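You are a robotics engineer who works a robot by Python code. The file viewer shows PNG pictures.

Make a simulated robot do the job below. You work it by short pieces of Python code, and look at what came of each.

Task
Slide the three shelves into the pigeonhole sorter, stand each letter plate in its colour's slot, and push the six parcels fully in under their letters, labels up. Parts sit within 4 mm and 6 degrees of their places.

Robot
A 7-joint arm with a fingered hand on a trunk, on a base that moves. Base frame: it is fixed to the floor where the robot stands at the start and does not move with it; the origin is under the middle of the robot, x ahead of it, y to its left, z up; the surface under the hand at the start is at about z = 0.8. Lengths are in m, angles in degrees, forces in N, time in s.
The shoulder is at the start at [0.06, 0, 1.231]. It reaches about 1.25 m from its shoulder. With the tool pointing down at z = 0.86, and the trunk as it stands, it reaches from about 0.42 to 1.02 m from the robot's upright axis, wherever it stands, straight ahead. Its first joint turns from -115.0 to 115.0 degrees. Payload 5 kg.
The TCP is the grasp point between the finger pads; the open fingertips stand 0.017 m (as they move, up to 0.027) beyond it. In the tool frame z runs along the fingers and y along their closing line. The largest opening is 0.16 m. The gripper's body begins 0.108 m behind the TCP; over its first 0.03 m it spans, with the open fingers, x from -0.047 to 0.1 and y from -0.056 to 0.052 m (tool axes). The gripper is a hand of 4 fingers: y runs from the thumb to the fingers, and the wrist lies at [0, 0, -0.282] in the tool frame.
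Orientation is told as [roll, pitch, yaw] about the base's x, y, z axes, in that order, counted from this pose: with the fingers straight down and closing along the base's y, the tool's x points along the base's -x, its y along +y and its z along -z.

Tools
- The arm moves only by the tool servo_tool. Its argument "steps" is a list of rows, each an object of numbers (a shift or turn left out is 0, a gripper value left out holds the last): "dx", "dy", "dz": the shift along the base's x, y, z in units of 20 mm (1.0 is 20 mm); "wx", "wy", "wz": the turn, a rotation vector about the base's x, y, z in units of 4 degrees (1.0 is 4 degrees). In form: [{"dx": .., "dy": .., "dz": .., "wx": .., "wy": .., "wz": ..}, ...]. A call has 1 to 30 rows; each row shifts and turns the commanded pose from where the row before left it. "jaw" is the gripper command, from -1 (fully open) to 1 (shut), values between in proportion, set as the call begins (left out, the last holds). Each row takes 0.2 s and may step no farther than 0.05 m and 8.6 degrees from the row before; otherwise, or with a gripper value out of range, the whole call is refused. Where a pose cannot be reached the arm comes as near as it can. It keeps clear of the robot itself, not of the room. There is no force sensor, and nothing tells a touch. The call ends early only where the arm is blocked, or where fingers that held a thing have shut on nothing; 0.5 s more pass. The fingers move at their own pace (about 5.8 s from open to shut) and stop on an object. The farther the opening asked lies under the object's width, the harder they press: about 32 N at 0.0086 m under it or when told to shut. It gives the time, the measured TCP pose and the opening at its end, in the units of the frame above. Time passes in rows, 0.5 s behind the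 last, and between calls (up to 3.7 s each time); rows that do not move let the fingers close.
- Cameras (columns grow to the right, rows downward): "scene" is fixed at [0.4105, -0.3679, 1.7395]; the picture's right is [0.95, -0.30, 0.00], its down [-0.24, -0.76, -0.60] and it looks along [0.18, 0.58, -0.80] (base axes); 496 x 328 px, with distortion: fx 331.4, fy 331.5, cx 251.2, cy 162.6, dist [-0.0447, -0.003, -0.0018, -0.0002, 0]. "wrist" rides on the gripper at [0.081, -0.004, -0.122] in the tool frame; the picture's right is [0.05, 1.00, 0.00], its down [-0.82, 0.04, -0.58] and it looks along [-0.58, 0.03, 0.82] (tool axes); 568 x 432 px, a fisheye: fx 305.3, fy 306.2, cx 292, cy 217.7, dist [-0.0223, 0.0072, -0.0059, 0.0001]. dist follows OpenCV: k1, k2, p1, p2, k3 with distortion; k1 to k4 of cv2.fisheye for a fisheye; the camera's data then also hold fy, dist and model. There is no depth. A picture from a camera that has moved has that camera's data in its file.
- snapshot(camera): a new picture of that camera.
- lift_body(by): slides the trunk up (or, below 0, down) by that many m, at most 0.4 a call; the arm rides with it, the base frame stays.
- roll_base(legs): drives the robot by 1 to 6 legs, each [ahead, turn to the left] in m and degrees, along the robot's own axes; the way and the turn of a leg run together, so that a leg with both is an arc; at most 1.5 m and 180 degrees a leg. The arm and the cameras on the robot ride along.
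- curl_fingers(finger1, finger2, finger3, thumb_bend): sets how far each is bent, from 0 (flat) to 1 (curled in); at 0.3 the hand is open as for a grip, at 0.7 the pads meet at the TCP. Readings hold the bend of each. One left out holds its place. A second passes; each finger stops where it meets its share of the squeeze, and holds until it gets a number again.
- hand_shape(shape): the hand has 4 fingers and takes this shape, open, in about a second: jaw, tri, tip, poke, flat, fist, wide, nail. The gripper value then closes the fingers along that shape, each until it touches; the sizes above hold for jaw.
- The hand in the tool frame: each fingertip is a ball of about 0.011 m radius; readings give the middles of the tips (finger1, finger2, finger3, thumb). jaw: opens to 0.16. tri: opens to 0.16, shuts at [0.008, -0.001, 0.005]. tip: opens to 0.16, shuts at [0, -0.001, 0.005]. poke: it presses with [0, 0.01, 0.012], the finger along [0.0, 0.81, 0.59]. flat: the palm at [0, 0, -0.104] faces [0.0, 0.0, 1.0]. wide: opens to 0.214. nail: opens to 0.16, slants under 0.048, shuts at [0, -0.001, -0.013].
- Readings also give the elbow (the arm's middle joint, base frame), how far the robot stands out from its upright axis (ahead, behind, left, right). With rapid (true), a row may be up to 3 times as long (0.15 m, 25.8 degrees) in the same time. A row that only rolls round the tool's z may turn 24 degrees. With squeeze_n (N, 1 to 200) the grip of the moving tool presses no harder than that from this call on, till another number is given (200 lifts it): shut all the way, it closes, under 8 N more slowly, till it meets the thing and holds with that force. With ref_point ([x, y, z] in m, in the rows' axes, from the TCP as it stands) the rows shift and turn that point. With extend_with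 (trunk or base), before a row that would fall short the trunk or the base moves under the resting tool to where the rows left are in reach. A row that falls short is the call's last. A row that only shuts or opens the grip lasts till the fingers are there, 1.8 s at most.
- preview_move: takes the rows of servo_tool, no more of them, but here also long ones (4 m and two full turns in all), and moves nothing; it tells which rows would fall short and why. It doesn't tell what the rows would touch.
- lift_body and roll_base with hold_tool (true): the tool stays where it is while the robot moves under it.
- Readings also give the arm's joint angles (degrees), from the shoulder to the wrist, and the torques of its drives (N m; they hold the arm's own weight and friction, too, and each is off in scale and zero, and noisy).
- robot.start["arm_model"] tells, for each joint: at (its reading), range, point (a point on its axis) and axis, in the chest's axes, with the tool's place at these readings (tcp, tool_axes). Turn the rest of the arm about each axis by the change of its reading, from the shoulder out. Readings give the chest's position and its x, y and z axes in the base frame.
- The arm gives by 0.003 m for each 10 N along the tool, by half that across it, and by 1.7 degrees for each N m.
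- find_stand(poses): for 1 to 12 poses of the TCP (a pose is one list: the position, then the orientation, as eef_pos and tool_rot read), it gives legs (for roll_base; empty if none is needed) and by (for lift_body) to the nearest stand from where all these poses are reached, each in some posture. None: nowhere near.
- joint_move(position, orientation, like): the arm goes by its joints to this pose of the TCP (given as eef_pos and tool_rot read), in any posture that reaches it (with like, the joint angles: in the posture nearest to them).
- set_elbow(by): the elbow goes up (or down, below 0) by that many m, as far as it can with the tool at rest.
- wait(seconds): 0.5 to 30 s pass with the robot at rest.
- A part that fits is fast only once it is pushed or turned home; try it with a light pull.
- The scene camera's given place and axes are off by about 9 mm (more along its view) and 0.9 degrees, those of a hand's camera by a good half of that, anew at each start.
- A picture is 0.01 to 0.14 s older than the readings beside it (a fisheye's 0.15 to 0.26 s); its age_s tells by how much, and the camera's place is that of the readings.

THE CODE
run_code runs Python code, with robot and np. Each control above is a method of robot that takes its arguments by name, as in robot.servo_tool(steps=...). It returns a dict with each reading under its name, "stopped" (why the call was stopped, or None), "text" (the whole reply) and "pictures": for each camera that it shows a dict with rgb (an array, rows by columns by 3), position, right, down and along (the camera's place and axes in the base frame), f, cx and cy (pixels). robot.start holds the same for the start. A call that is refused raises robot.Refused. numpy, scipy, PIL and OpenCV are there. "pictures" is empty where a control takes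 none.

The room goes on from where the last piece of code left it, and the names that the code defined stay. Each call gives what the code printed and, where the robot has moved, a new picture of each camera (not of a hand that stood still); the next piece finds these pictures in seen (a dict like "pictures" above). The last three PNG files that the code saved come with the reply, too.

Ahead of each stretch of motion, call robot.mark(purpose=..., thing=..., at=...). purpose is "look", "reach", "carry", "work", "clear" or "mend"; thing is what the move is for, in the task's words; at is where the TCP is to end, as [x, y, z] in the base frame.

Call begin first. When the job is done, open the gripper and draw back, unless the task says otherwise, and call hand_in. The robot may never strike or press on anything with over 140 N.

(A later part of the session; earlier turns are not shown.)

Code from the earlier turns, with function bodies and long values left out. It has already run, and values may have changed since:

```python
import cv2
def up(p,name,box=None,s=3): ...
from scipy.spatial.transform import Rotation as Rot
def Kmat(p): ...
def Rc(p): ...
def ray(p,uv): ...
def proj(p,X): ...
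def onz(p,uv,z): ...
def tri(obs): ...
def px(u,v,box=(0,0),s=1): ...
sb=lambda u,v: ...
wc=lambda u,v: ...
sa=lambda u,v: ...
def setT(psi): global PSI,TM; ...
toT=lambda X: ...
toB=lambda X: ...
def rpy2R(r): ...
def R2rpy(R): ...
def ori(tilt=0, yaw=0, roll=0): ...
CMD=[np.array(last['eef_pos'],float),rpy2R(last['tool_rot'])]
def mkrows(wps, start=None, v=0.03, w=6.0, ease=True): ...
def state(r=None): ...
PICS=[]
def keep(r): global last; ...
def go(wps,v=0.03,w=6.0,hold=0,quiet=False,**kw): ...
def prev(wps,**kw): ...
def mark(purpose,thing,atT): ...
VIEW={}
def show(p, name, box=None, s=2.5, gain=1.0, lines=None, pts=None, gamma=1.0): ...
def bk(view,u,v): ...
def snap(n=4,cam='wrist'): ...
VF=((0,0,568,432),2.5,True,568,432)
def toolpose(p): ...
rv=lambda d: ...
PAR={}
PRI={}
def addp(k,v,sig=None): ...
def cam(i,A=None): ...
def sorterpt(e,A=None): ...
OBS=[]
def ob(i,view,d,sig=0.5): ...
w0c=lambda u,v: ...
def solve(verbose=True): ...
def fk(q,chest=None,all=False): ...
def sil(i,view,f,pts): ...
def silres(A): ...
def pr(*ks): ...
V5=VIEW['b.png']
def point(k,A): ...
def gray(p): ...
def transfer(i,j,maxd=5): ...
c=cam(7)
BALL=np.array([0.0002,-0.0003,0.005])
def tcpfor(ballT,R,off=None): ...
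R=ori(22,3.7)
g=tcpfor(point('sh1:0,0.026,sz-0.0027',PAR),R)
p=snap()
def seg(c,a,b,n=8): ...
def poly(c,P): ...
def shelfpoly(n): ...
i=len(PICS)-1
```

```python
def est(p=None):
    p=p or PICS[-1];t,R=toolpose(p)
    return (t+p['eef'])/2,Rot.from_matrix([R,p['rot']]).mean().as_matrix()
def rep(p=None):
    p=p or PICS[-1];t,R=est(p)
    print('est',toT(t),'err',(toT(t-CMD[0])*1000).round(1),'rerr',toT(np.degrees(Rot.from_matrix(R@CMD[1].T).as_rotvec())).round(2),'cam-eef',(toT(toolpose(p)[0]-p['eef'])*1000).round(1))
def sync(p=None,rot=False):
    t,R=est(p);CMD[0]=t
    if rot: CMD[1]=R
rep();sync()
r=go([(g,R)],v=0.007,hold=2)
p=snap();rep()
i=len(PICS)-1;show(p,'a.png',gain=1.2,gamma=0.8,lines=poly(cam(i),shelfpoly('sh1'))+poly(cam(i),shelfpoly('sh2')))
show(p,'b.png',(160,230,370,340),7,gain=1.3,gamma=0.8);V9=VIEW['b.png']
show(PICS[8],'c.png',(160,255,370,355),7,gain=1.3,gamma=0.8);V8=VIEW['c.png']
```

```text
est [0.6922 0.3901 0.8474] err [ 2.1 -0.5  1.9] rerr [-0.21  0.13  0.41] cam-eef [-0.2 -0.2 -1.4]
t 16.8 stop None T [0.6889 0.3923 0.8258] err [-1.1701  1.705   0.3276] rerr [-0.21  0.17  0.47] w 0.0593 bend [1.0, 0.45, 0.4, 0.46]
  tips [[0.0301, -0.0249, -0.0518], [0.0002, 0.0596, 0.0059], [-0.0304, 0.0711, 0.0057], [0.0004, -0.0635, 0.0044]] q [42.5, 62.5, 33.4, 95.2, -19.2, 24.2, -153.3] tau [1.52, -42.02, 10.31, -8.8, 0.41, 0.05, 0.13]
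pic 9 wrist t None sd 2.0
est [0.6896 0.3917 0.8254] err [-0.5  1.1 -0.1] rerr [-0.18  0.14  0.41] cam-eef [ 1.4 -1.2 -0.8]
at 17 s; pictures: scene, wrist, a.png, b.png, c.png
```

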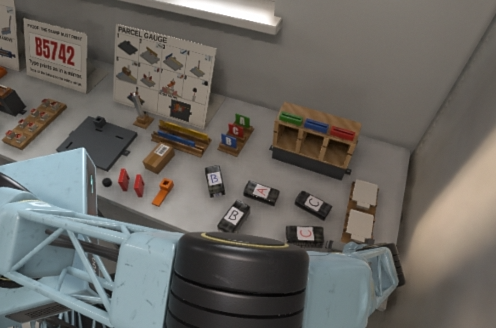

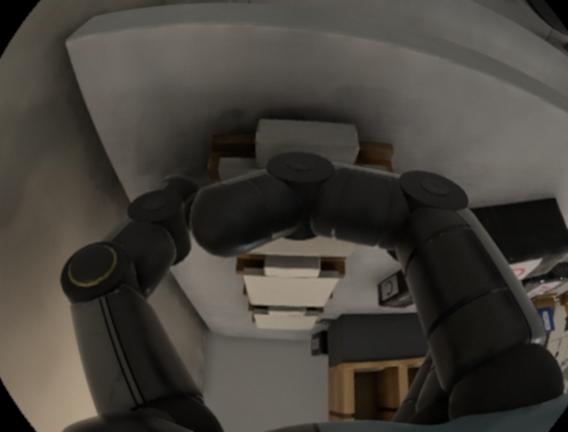

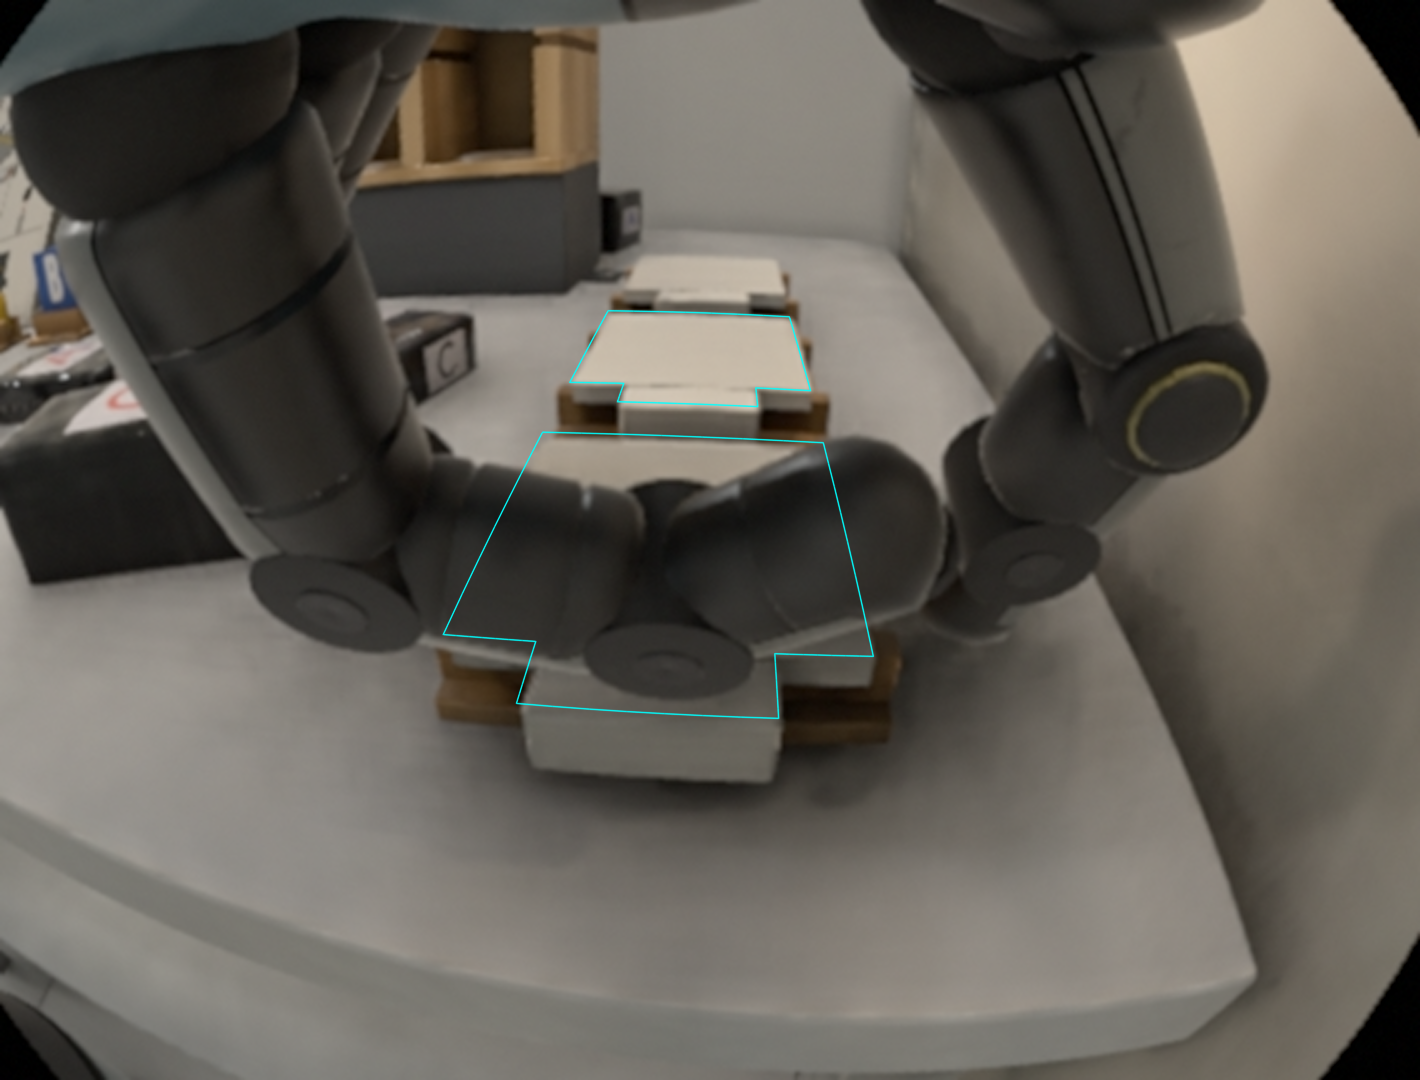

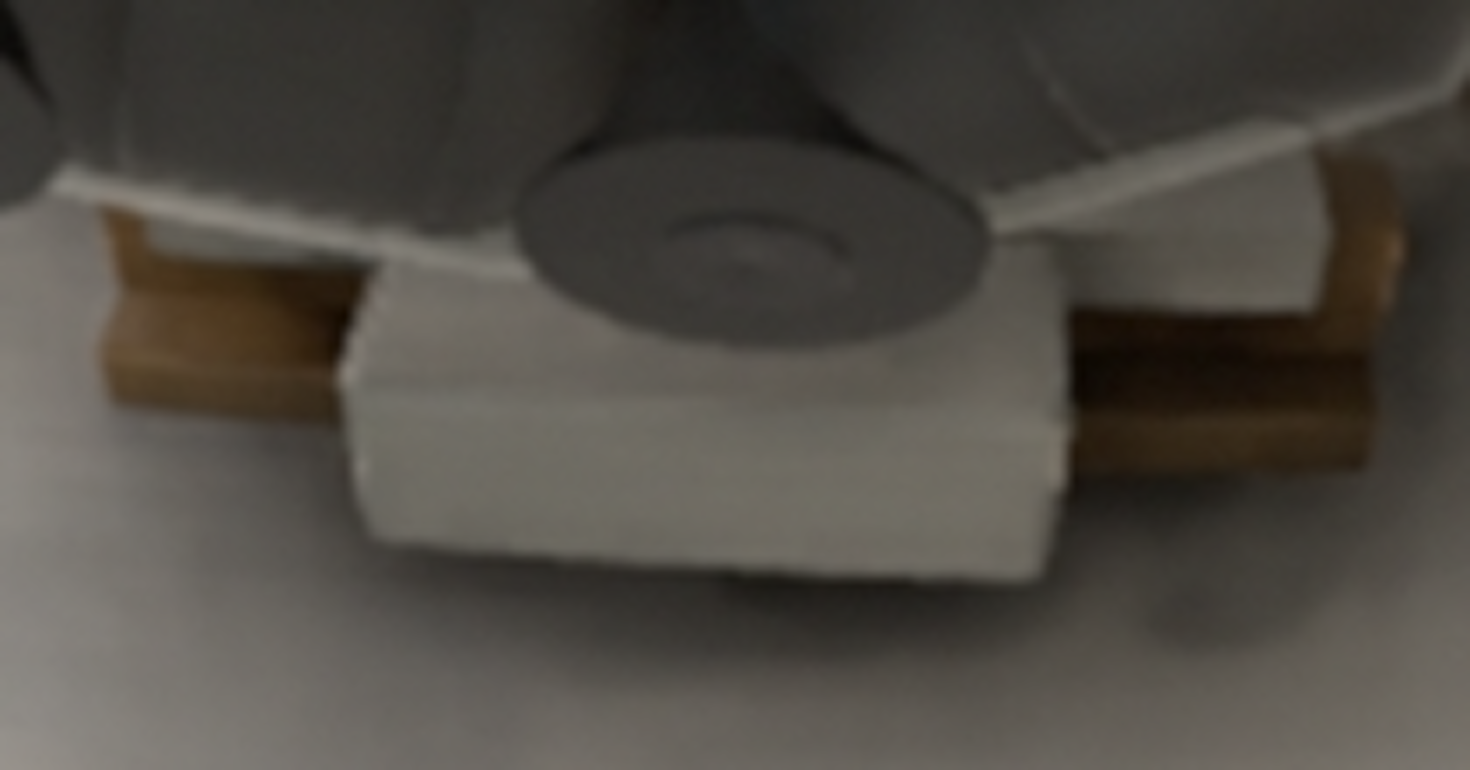

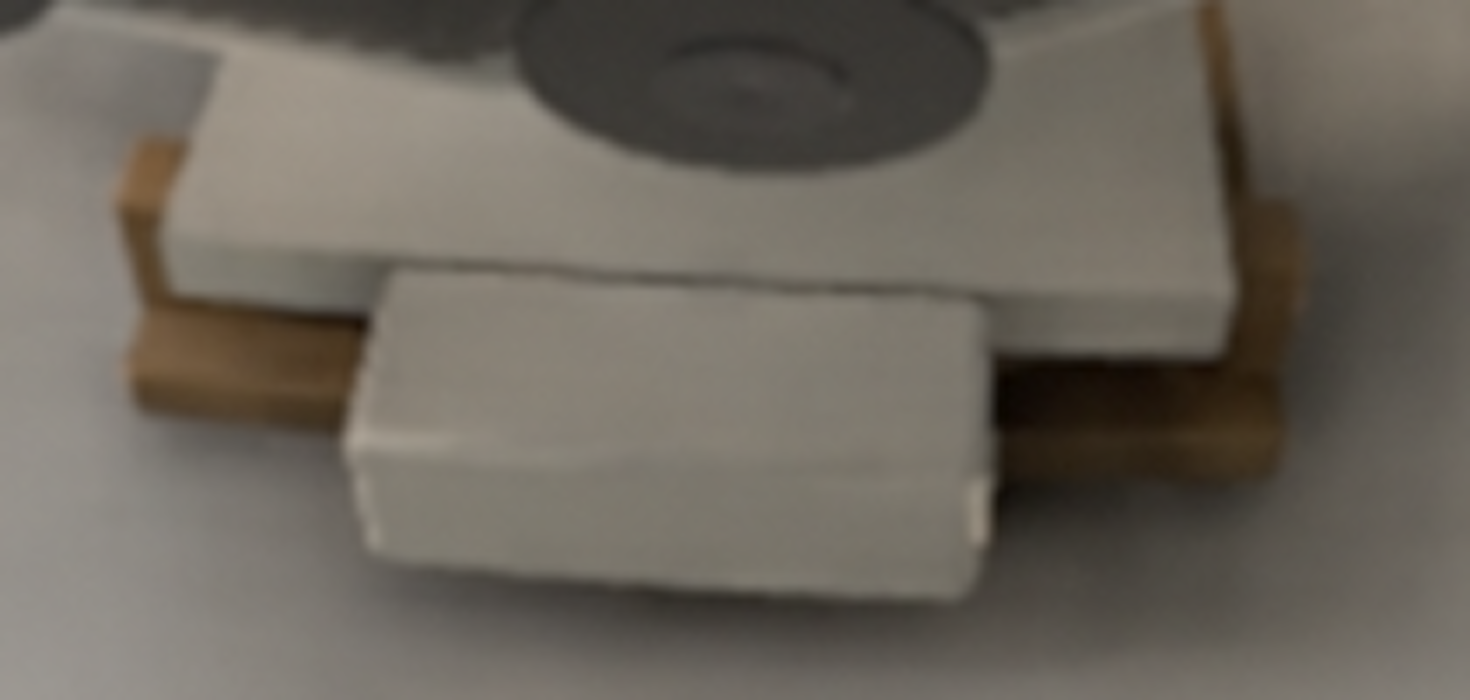

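```python
ob(8,V8,{'sh1:-sw,0,sz':(160,238),'sh1:sw,0,sz':(1237,291),'sh1:-sw,0,sz-sth':(175,295),'sh1:sw,0,sz-sth':(1224,358),'sh1:-tw,-td,sz-tt':(343,438),'sh1:tw,-td,sz-tt':(998,480),'sh1:-tw,-td,sz-tb':(368,556),'sh1:tw,-td,sz-tb':(975,602),'sh1:-tw,0,sz-tt':(388,270),'sh1:tw,0,sz-tt':(990,304),'#srFL':(137,413),'#srFR':(1277,477)})
ob(9,V9,{'sh1:sw,0,sz':(1334,234),'sh1:-sw,0,sz-sth':(150,250),'sh1:sw,0,sz-sth':(1318,312),'sh1:-tw,-td,sz-tt':(336,378),'sh1:tw,-td,sz-tt':(1075,425),'sh1:-tw,-td,sz-tb':(368,541),'sh1:tw,-td,sz-tb':(1046,584),'#srFL':(112,405),'#srFR':(1367,469)})
ob(5,V5,{'#srFL':(122,442),'#srFR':(1272,522)})
ob(8,VF,{'W-ins,ins,zt':(563,329),'W,0,zp':(561,211),'1.5*P-t/2,0,zs':(529,84),'P/2+t/2,0,zs':(412,97)},0.8)
ob(9,VF,{'W-ins,ins,zt':(566,292),'W,0,zp':(564,174)},0.8)
def posepri(i,st=0.0006,sr=0.12):
    p=PICS[i];t,R=toolpose(p);te,Re=est(p)
    addp(('pt',i),te-t,st);addp(('pr',i),np.degrees(Rot.from_matrix(Re@R.T).as_rotvec()),sr)
for i in (0,4,7,8,9): posepri(i)
sd=solve(False)
pr('mt','mr','u0','v0','ya','P','t','zt','zf','zs','zh','zc','zo','hz','sw','tw','td','sz','sth','tb','tt','sh1','sh2','sh3','#srFL','#srFR',*[(a,i) for i in (8,9) for a in ('pt','pr')])
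c=cam(9)
def inshelf(X,n): 
    u,v,y=PAR[n];d=toT(X)-[u,v,PAR['sz'][0]-0.003];return rv([0,0,-y])@d
for t in ([0.0003,0.0475,0.0057],[0.0003,-0.049,0.0046]): print(inshelf(c['tp']+c['tR']@np.array(t),'sh1'))
```

```text
3 rms 0.38 []
1 rms 0.46 [('-W+ins,ins,zt', array([-0.5, -1.4])), ('-P-hw,h0,hz', array([-1.3, -0.2]))]
0 rms 0.58 []
S rms 0.34 []
5 rms 0.43 []
4 rms 0.46 [('P/2-t/2,0,zs', array([0.8, 1.9]))]
7 rms 0.47 []
8 rms 0.67 [('sh1:sw,0,sz', array([-0. , -1.2])), ('W-ins,ins,zt', array([1.2, 0.9])), ('P/2+t/2,0,zs', array([-2.4, -0.1]))]
9 rms 0.35 []
mt [-0.0003 -0.005   0.0035] +- [0.0004 0.0006 0.0007]
mr [-0.832  -0.318   0.0622] +- [0.1236 0.1154 0.0958]
u0 [0.4665] +- [0.0006]
v0 [0.6735] +- [0.0008]
ya [0.4235] +- [0.1397]
P [0.0801] +- [0.0002]
t [0.014] +- [0.0002]
zt [0.8038] +- [0.0011]
zf [0.8794] +- [0.0009]
zs [0.9414] +- [0.0008]
zh [0.9483] +- [0.0008]
zc [0.986] +- [0.0008]
zo [0.9953] +- [0.0008]
hz [1.013] +- [0.0008]
sw [0.0365] +- [0.0002]
tw [0.0201] +- [0.0001]
td [0.0149] +- [0.0002]
sz [0.8233] +- [0.0008]
sth [0.006] +- [0.0002]
tb [0.0142] +- [0.0003]
tt [0.0007] +- [0.0002]
sh1 [0.692  0.3662 3.7321] +- [0.0006 0.0006 0.1765]
sh2 [0.6845 0.4861 3.9174] +- [0.0006 0.0009 0.5588]
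sh3 [0.6767 0.6058 4.6417] +- [0.0006 0.001  0.3721]
#srFL [0.6491 0.3649 0.801 ] +- [0.0011 0.0016 0.0021]
#srFR [0.7351 0.3714 0.8005] +- [0.0008 0.0019 0.0023]
('pt', 8) [0.0004 0.0004 0.0005] +- [0.0004 0.0004 0.0004]
('pr', 8) [0.0477 0.0864 0.0233] +- [0.0947 0.1123 0.0957]
('pt', 9) [-0.0006  0.0006  0.0005] +- [0.0004 0.0004 0.0004]
('pr', 9) [0.0785 0.0225 0.1511] +- [0.1054 0.1104 0.1015]
[-0.0484  0.0265 -0.0001]
[0.0481 0.0269 0.0006]
at 17 s; pictures: none, as the robot has not moved
```

```python
r=keep(robot.curl_fingers(finger2=0.54,thumb_bend=0.54));state()
r=go([],hold=2)
```

```text
t 18.1 stop None T [0.6891 0.3924 0.826 ] err [-1.0165  1.833   0.5276] rerr [-0.21  0.08  0.44] w 0.0529 bend [1.0, 0.53, 0.4, 0.54]
  tips [[0.0301, -0.0249, -0.0518], [0.0006, 0.0449, 0.0061], [-0.0304, 0.0711, 0.0057], [0.0009, -0.0467, 0.0056]] q [42.5, 62.5, 33.5, 95.2, -19.2, 24.2, -153.4] tau [1.97, -42.11, 10.43, -8.27, 0.5, 0.04, 0.12]
t 18.6 stop None T [0.6891 0.3924 0.826 ] err [-1.0165  1.833   0.5276] rerr [-0.21  0.17  0.47] w 0.0522 bend [1.0, 0.52, 0.4, 0.54]
  tips [[0.0301, -0.0249, -0.0518], [-0.0005, 0.0459, 0.0065], [-0.0304, 0.0711, 0.0057], [0.0007, -0.0447, 0.0041]] q [42.5, 62.5, 33.5, 95.2, -19.1, 24.3, -153.4] tau [2.04, -42.25, 10.9, -8.38, 0.49, 0.09, 0.01]
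at 19 s; pictures: scene, wrist
```

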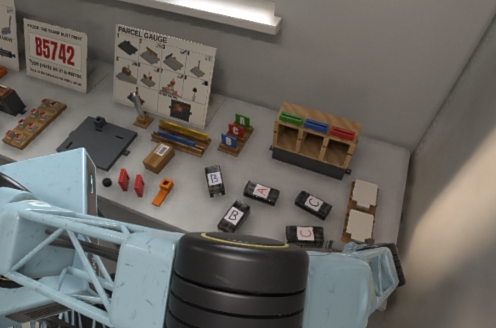

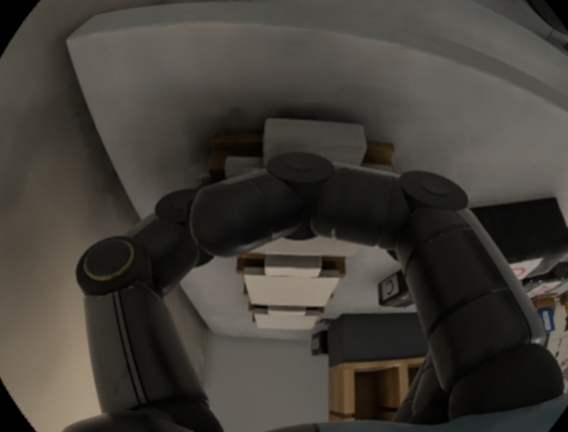

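```python
p=snap();rep();i=len(PICS)-1
show(p,'a.png',(140,140,400,330),5.5,gain=1.3,gamma=0.8,lines=poly(cam(9),shelfpoly('sh1'))+poly(cam(9),shelfpoly('sh2')))
show(PICS[9],'b.png',(140,140,400,330),5.5,gain=1.3,gamma=0.8,lines=poly(cam(9),shelfpoly('sh1'))+poly(cam(9),shelfpoly('sh2')))
```

```text
pic 10 wrist t None sd 1.96
est [0.6897 0.3918 0.8256] err [-0.4  1.2  0.1] rerr [-0.18  0.15  0.41] cam-eef [ 1.3 -1.3 -0.9]
at 19 s; pictures: a.png, b.png
```

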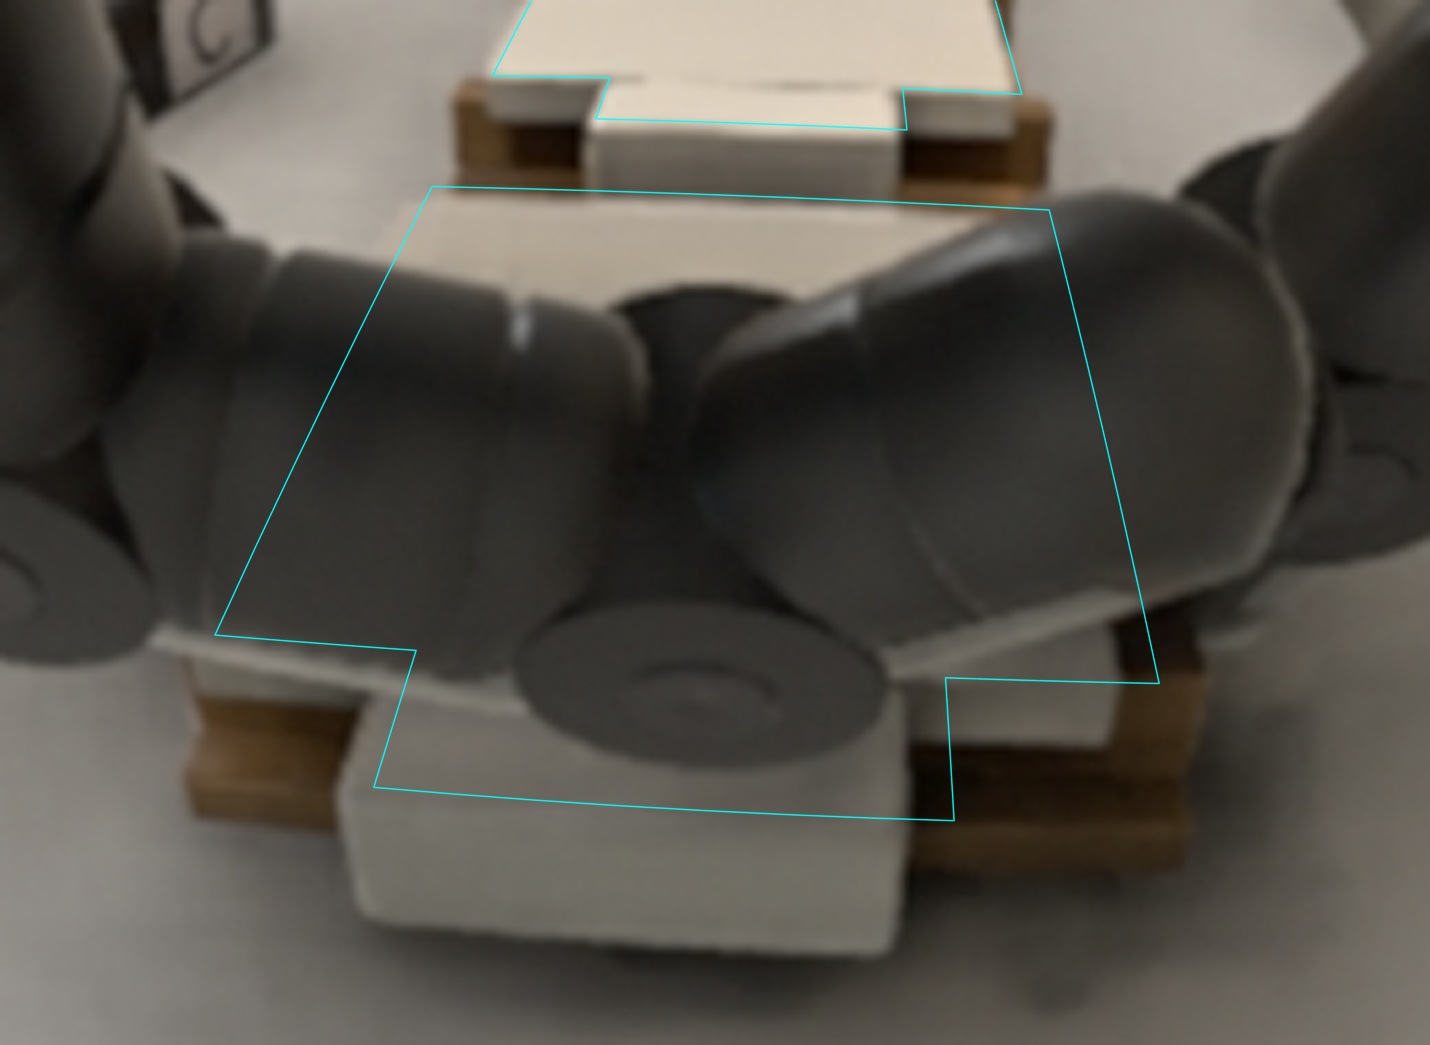

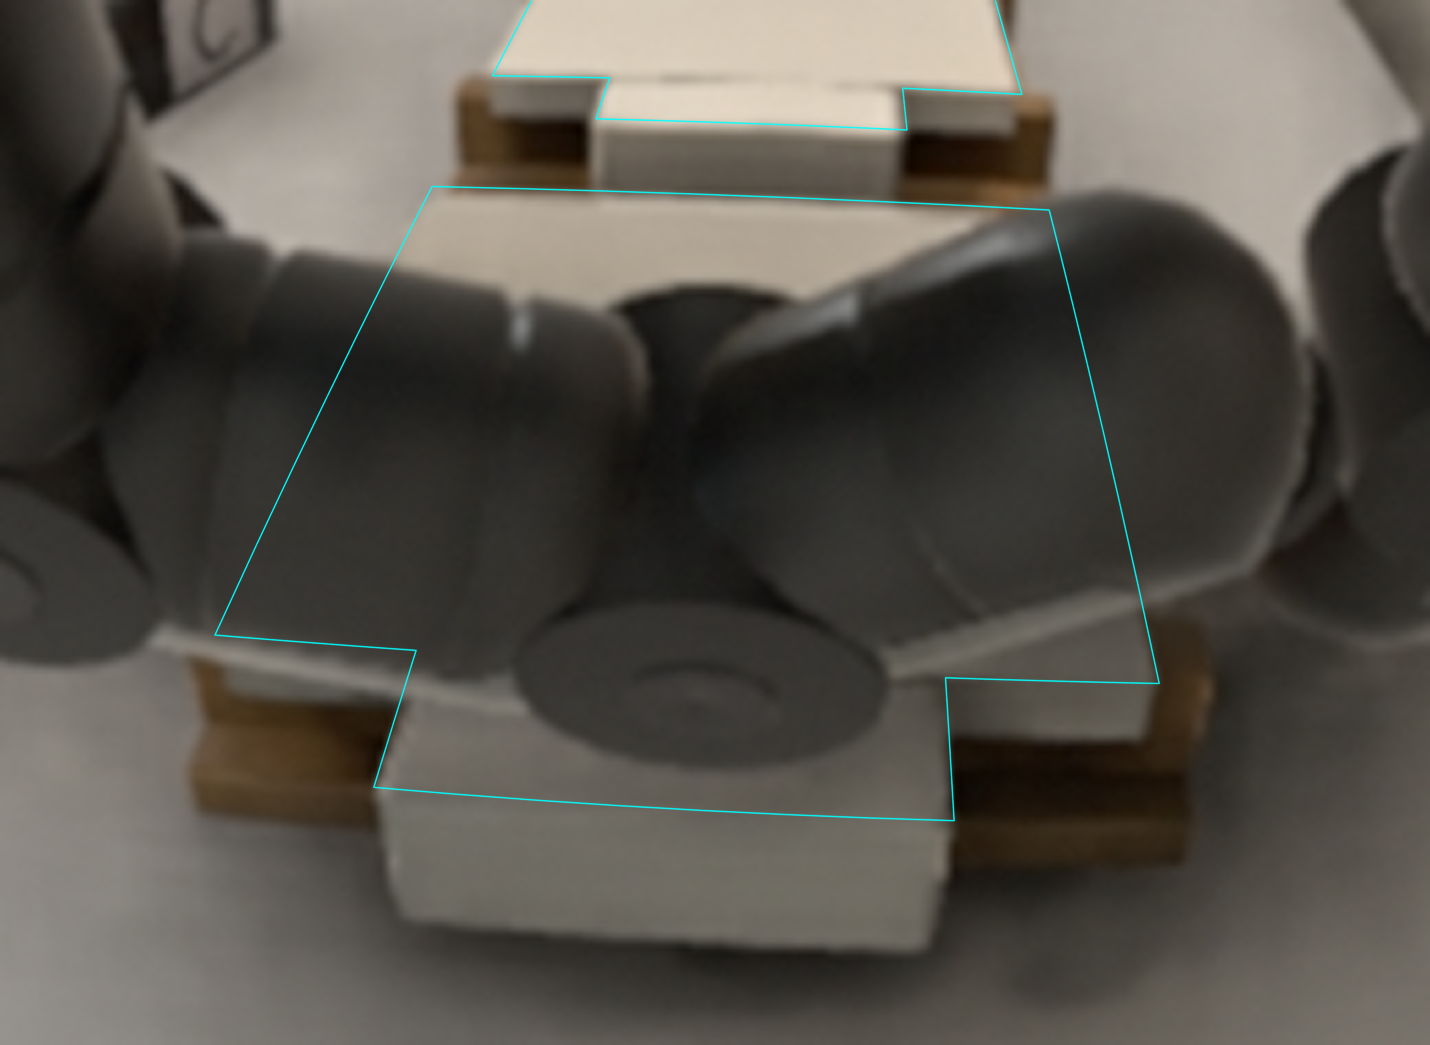

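```python
mark('carry','first shelf',[0.5465,0.64,0.949])
r=go([(g+[0,0,0.035],R)],v=0.009,hold=1)
p=snap();rep();i=len(PICS)-1
show(p,'a.png',(140,140,400,330),5.5,gain=1.3,gamma=0.8,lines=poly(cam(9),shelfpoly('sh1')))
```

```text
t 20.1 stop None T [0.6905 0.3903 0.861 ] err [ 0.3533 -0.2798  0.5276] rerr [-0.21  0.17  0.47] w 0.0521 bend [1.0, 0.52, 0.4, 0.54]
  tips [[0.0301, -0.0249, -0.0518], [-0.0005, 0.0459, 0.0065], [-0.0304, 0.0711, 0.0057], [0.0007, -0.0447, 0.0041]] q [43.5, 59.6, 34.9, 96.3, -18.7, 26.3, -152.7] tau [2.41, -42.05, 11.31, -8.94, 0.57, 0.02, 0.17]
pic 11 wrist t None sd 0.97
est [0.6902 0.3908 0.8607] err [0.1 0.2 0.2] rerr [-0.2   0.17  0.36] cam-eef [-0.4  1.1 -0.6]
at 20 s; pictures: scene, wrist, a.png
```

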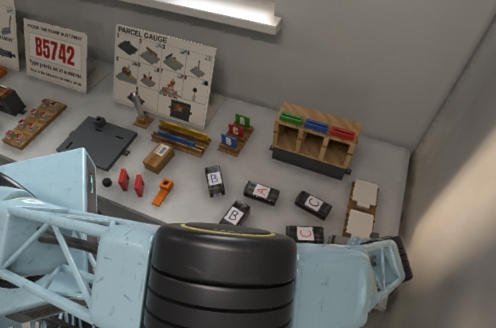

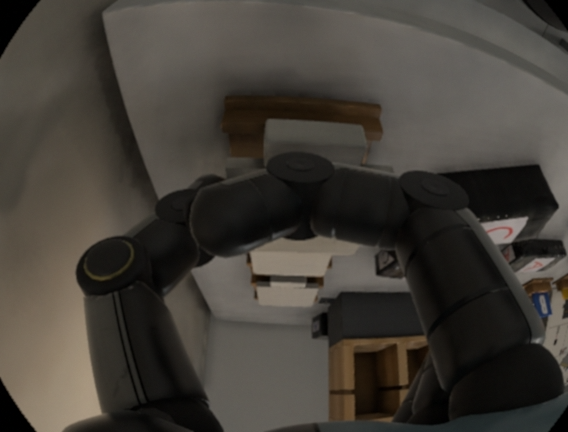

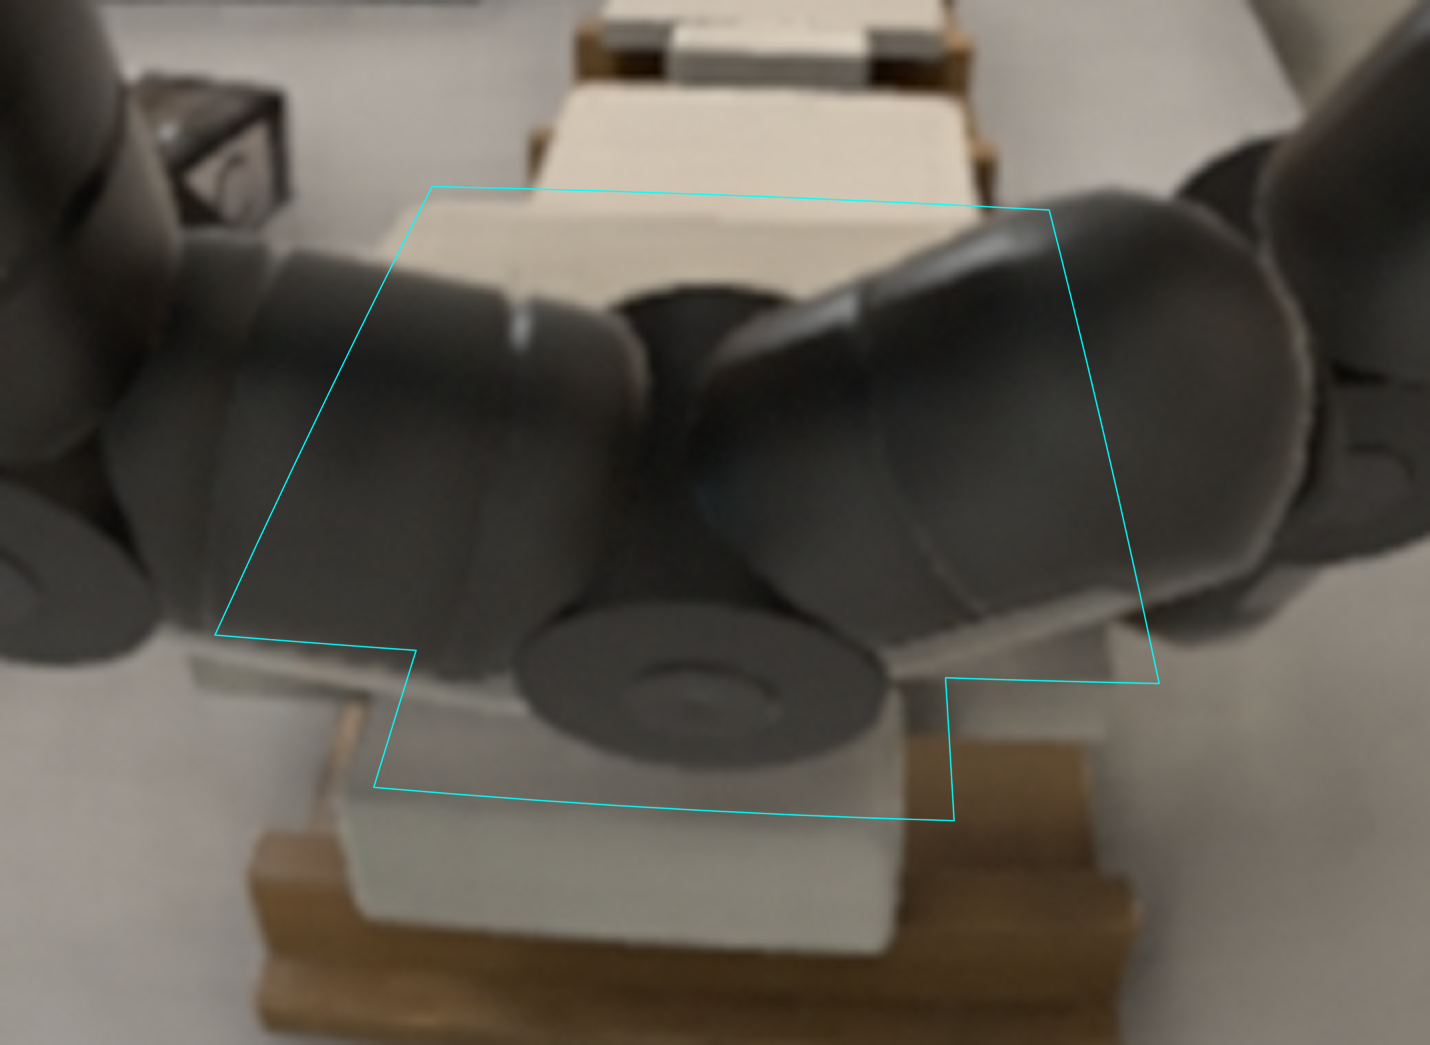

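```python
def objframe(n):  # shelf frame in base: origin at front edge middle, mid thickness
    u,v,y=PAR[n];return toB([u,v,PAR['sz'][0]-0.003]),TM@rv([0,0,y])
c=cam(9);o,Ro=objframe('sh1');o=o+Ro@np.array([-0.0027,0,0])
HT,HR=c['tR'].T@(o-c['tp']),c['tR'].T@Ro
def place(originT,yaw=None,pitch=0):
    Ro=TM@rv([0,0,PAR['ya'][0] if yaw is None else yaw])@rv([pitch,0,0]);R=Ro@HR.T
    return np.array(originT)-toT(R@HT),R
P_=PAR['P'][0];ZG=(PAR['zs'][0]+PAR['zh'][0])/2
sync(rot=True)
t,R=place(sorterpt((P_,-0.083-0.010,ZG)));print(t)
mark('carry','first shelf',t+[0,0.035,0])
keep(robot.curl_fingers(finger3=0.0))
r=go([([0.67,0.42,0.90],ori(22,3)),(t+[0.005,-0.035,-0.002],R),(t,R)],v=0.022,hold=3)
p=snap();rep();i=len(PICS)-1
def sorterlines(c):
    L=[];P=PAR['P'][0];t=PAR['t'][0];g=lambda k:PAR[k][0]
    for k in (-1.5,-.5,.5,1.5):
        for z0,z1 in ((g('zf'),g('zs')),(g('zh'),g('zc'))):
            L+=poly(c,[sorterpt(q) for q in [(k*P-t/2,0,z0),(k*P+t/2,0,z0),(k*P+t/2,0,z1),(k*P-t/2,0,z1)]])
    return L
def held(c,Q): return toT(c['tp']+(HT+np.atleast_2d(Q)@HR.T)@c['tR'].T)
SHP=np.array([[-.0365,0,.003],[-.02,0,.003],[-.02,-.015,.0023],[.02,-.015,.0023],[.02,0,.003],[.0365,0,.003],[.0365,.083,.003],[-.0365,.083,.003]])
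c=cam(i);show(p,'a.png',gain=1.2,gamma=0.8,lines=sorterlines(c)+poly(c,held(c,SHP)))
show(p,'b.png',(170,90,380,230),7,gain=1.3,gamma=0.8)
```

```text
[0.5489 0.6061 0.95  ]
t 24.6 stop None T [0.55   0.6058 0.951 ] err [ 1.0756 -0.3031  0.9621] rerr [ 0.3  -0.09 -0.44] w 0.0513 bend [1.0, 0.52, 0.2, 0.54]
  tips [[0.0301, -0.0249, -0.0518], [0.0006, 0.0478, 0.0058], [-0.03, 0.104, -0.0033], [-0.0001, -0.0441, 0.0038]] q [18.9, 48.2, 29.8, 100.0, -12.1, 21.9, -130.9] tau [2.87, -40.63, 8.82, -10.55, 0.37, -0.36, 0.06]
pic 12 wrist t None sd 3.91
est [0.5506 0.6053 0.9517] err [ 1.7 -0.8  1.7] rerr [ 0.29 -0.11 -0.42] cam-eef [ 1.3 -1.   1.4]
at 25 s; pictures: scene, wrist, a.png, b.png
```

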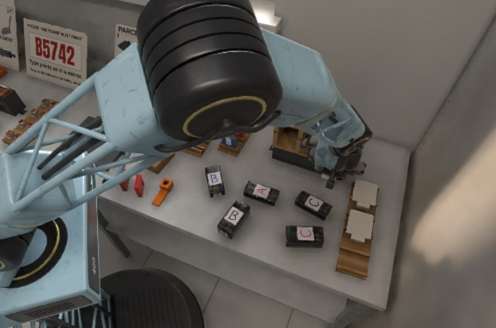

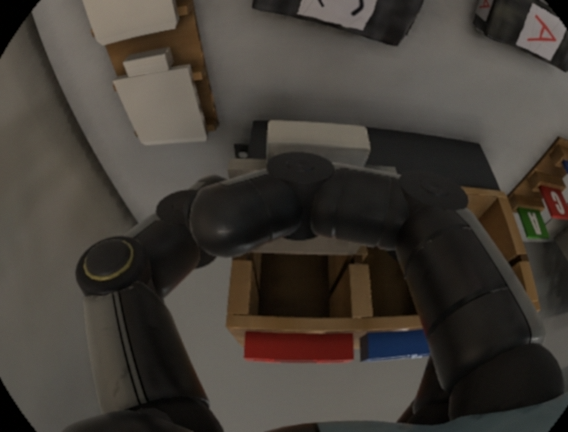

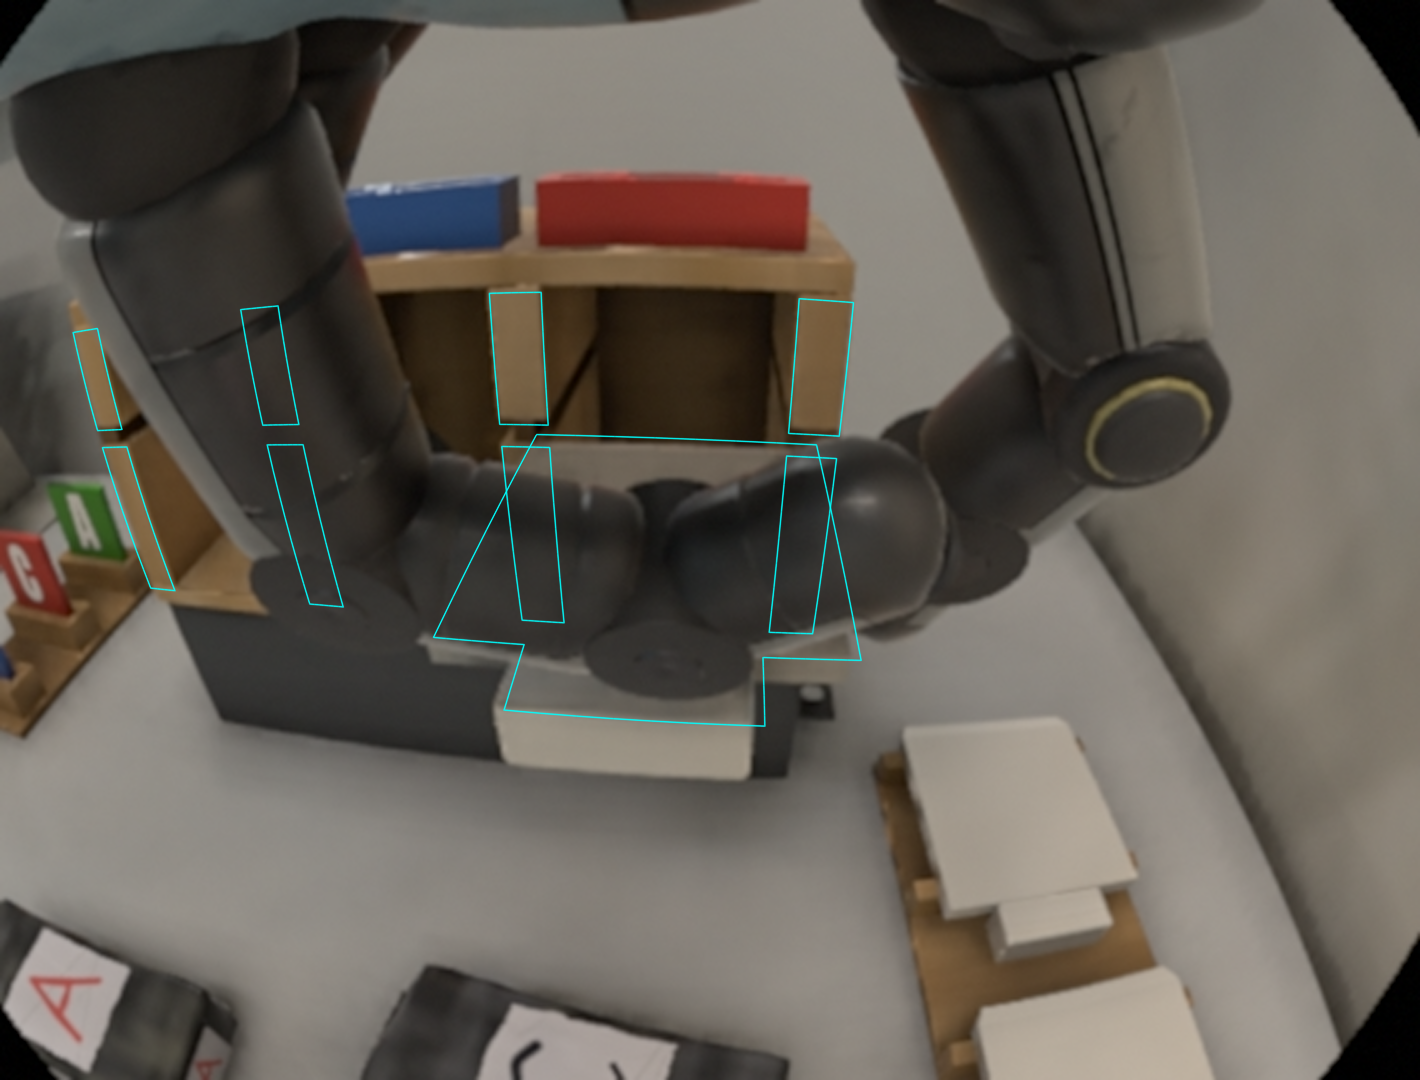

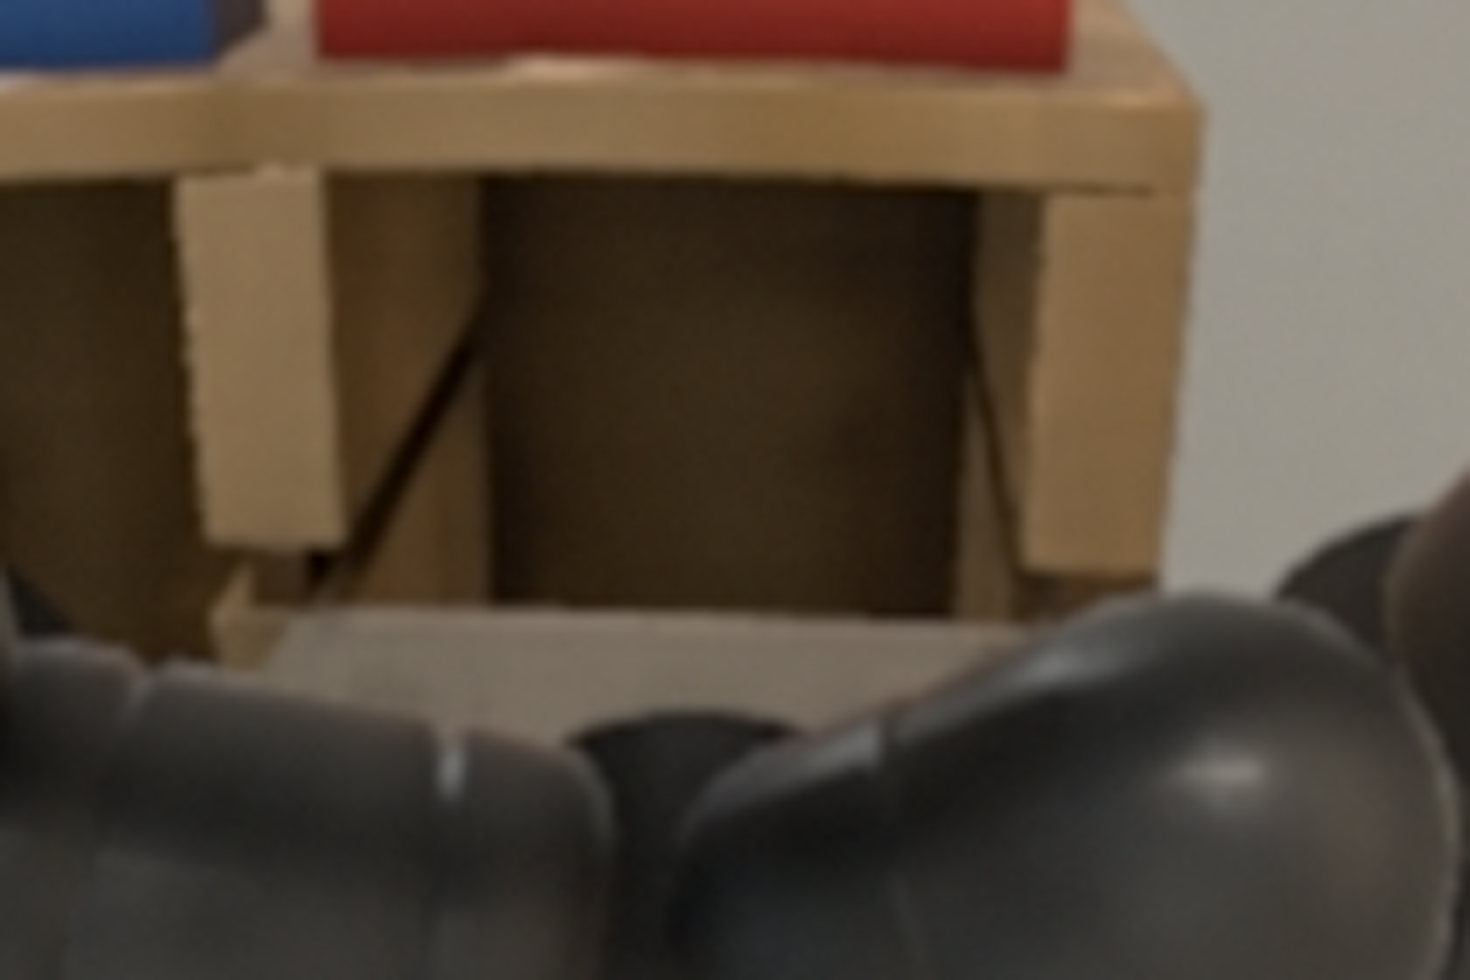

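```python
V12=VIEW['b.png']
ob(12,V12,{'P/2-t/2,0,zc':(176,176),'P/2+t/2,0,zc':(324,170),'P/2-t/2,0,zh':(204,547),'P/2+t/2,0,zh':(345,549),'P/2-t/2,0,zs':(209,612),'1.5*P-t/2,0,zc':(1044,193),'1.5*P-t/2,0,zh':(1023,573),'W,0,zh':(1162,578),'W,0,zo':(1207,106),'P-hw,h0,zo':(318,60),'P+hw,h0,zo':(1069,75)},0.4)
ob(12,VF,{'-W+ins,ins,zt':(221,719),'W-ins,ins,zt':(788,777),'P-hw,h0,hz':(536,181),'P+hw,h0,hz':(810,185),'-1.5*P+t/2,0,zs':(127,446),'-1.5*P+t/2,0,zh':(121,429),'#rackFR':(22,738),'sh3:sw,0,sz':(1138,874),'sh3:-sw,0,sz':(947,910),'#AtopL':(50,483),'#AtopR':(101,487),'#CtopR':(36,536)},0.7)
posepri(12);sd=solve(False);pr('mt','mr','u0','v0','ya','zs','zh',('pt',12),('pr',12))
show(PICS[12],'a.png',(160,230,370,340),7,gain=1.3,gamma=0.8);show(PICS[9],'b.png',(170,150,380,210),7,gain=1.3,gamma=0.8);V9b=VIEW['b.png']
show(PICS[12],'c.png',(340,275,500,432),8,gain=1.3,gamma=1);V12c=VIEW['c.png']
```

```text
3 rms 0.38 []
1 rms 0.47 [('-W+ins,ins,zt', array([-0.5, -1.4])), ('-P-hw,h0,hz', array([-1.3, -0.1]))]
0 rms 0.6 [('-P-hw,h0,hz', array([-0.1,  1.3])), ('-P-hw,h1,hz', array([0.6, 1.3]))]
S rms 0.34 []
5 rms 0.44 []
4 rms 0.46 [('P/2-t/2,0,zs', array([0.9, 1.7]))]
7 rms 0.48 []
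8 rms 0.67 [('P/2+t/2,0,zs', array([-2.4, -0.2]))]
9 rms 0.35 []
12 rms 0.54 [('-W+ins,ins,zt', array([ 1.7, -0.3])), ('W-ins,ins,zt', array([ 1.8, -0.1]))]
mt [-0.0005 -0.0054  0.0034] +- [0.0004 0.0005 0.0007]
mr [-0.7633 -0.2151  0.0748] +- [0.1149 0.1029 0.0862]
u0 [0.4661] +- [0.0005]
v0 [0.6737] +- [0.0007]
ya [0.4448] +- [0.1278]
zs [0.9413] +- [0.0008]
zh [0.9482] +- [0.0008]
('pt', 12) [-0.      0.0005 -0.0012] +- [0.0004 0.0004 0.0004]
('pr', 12) [-0.0221  0.1839  0.0278] +- [0.0979 0.1121 0.0916]
at 25 s; pictures: a.png, b.png, c.png
```

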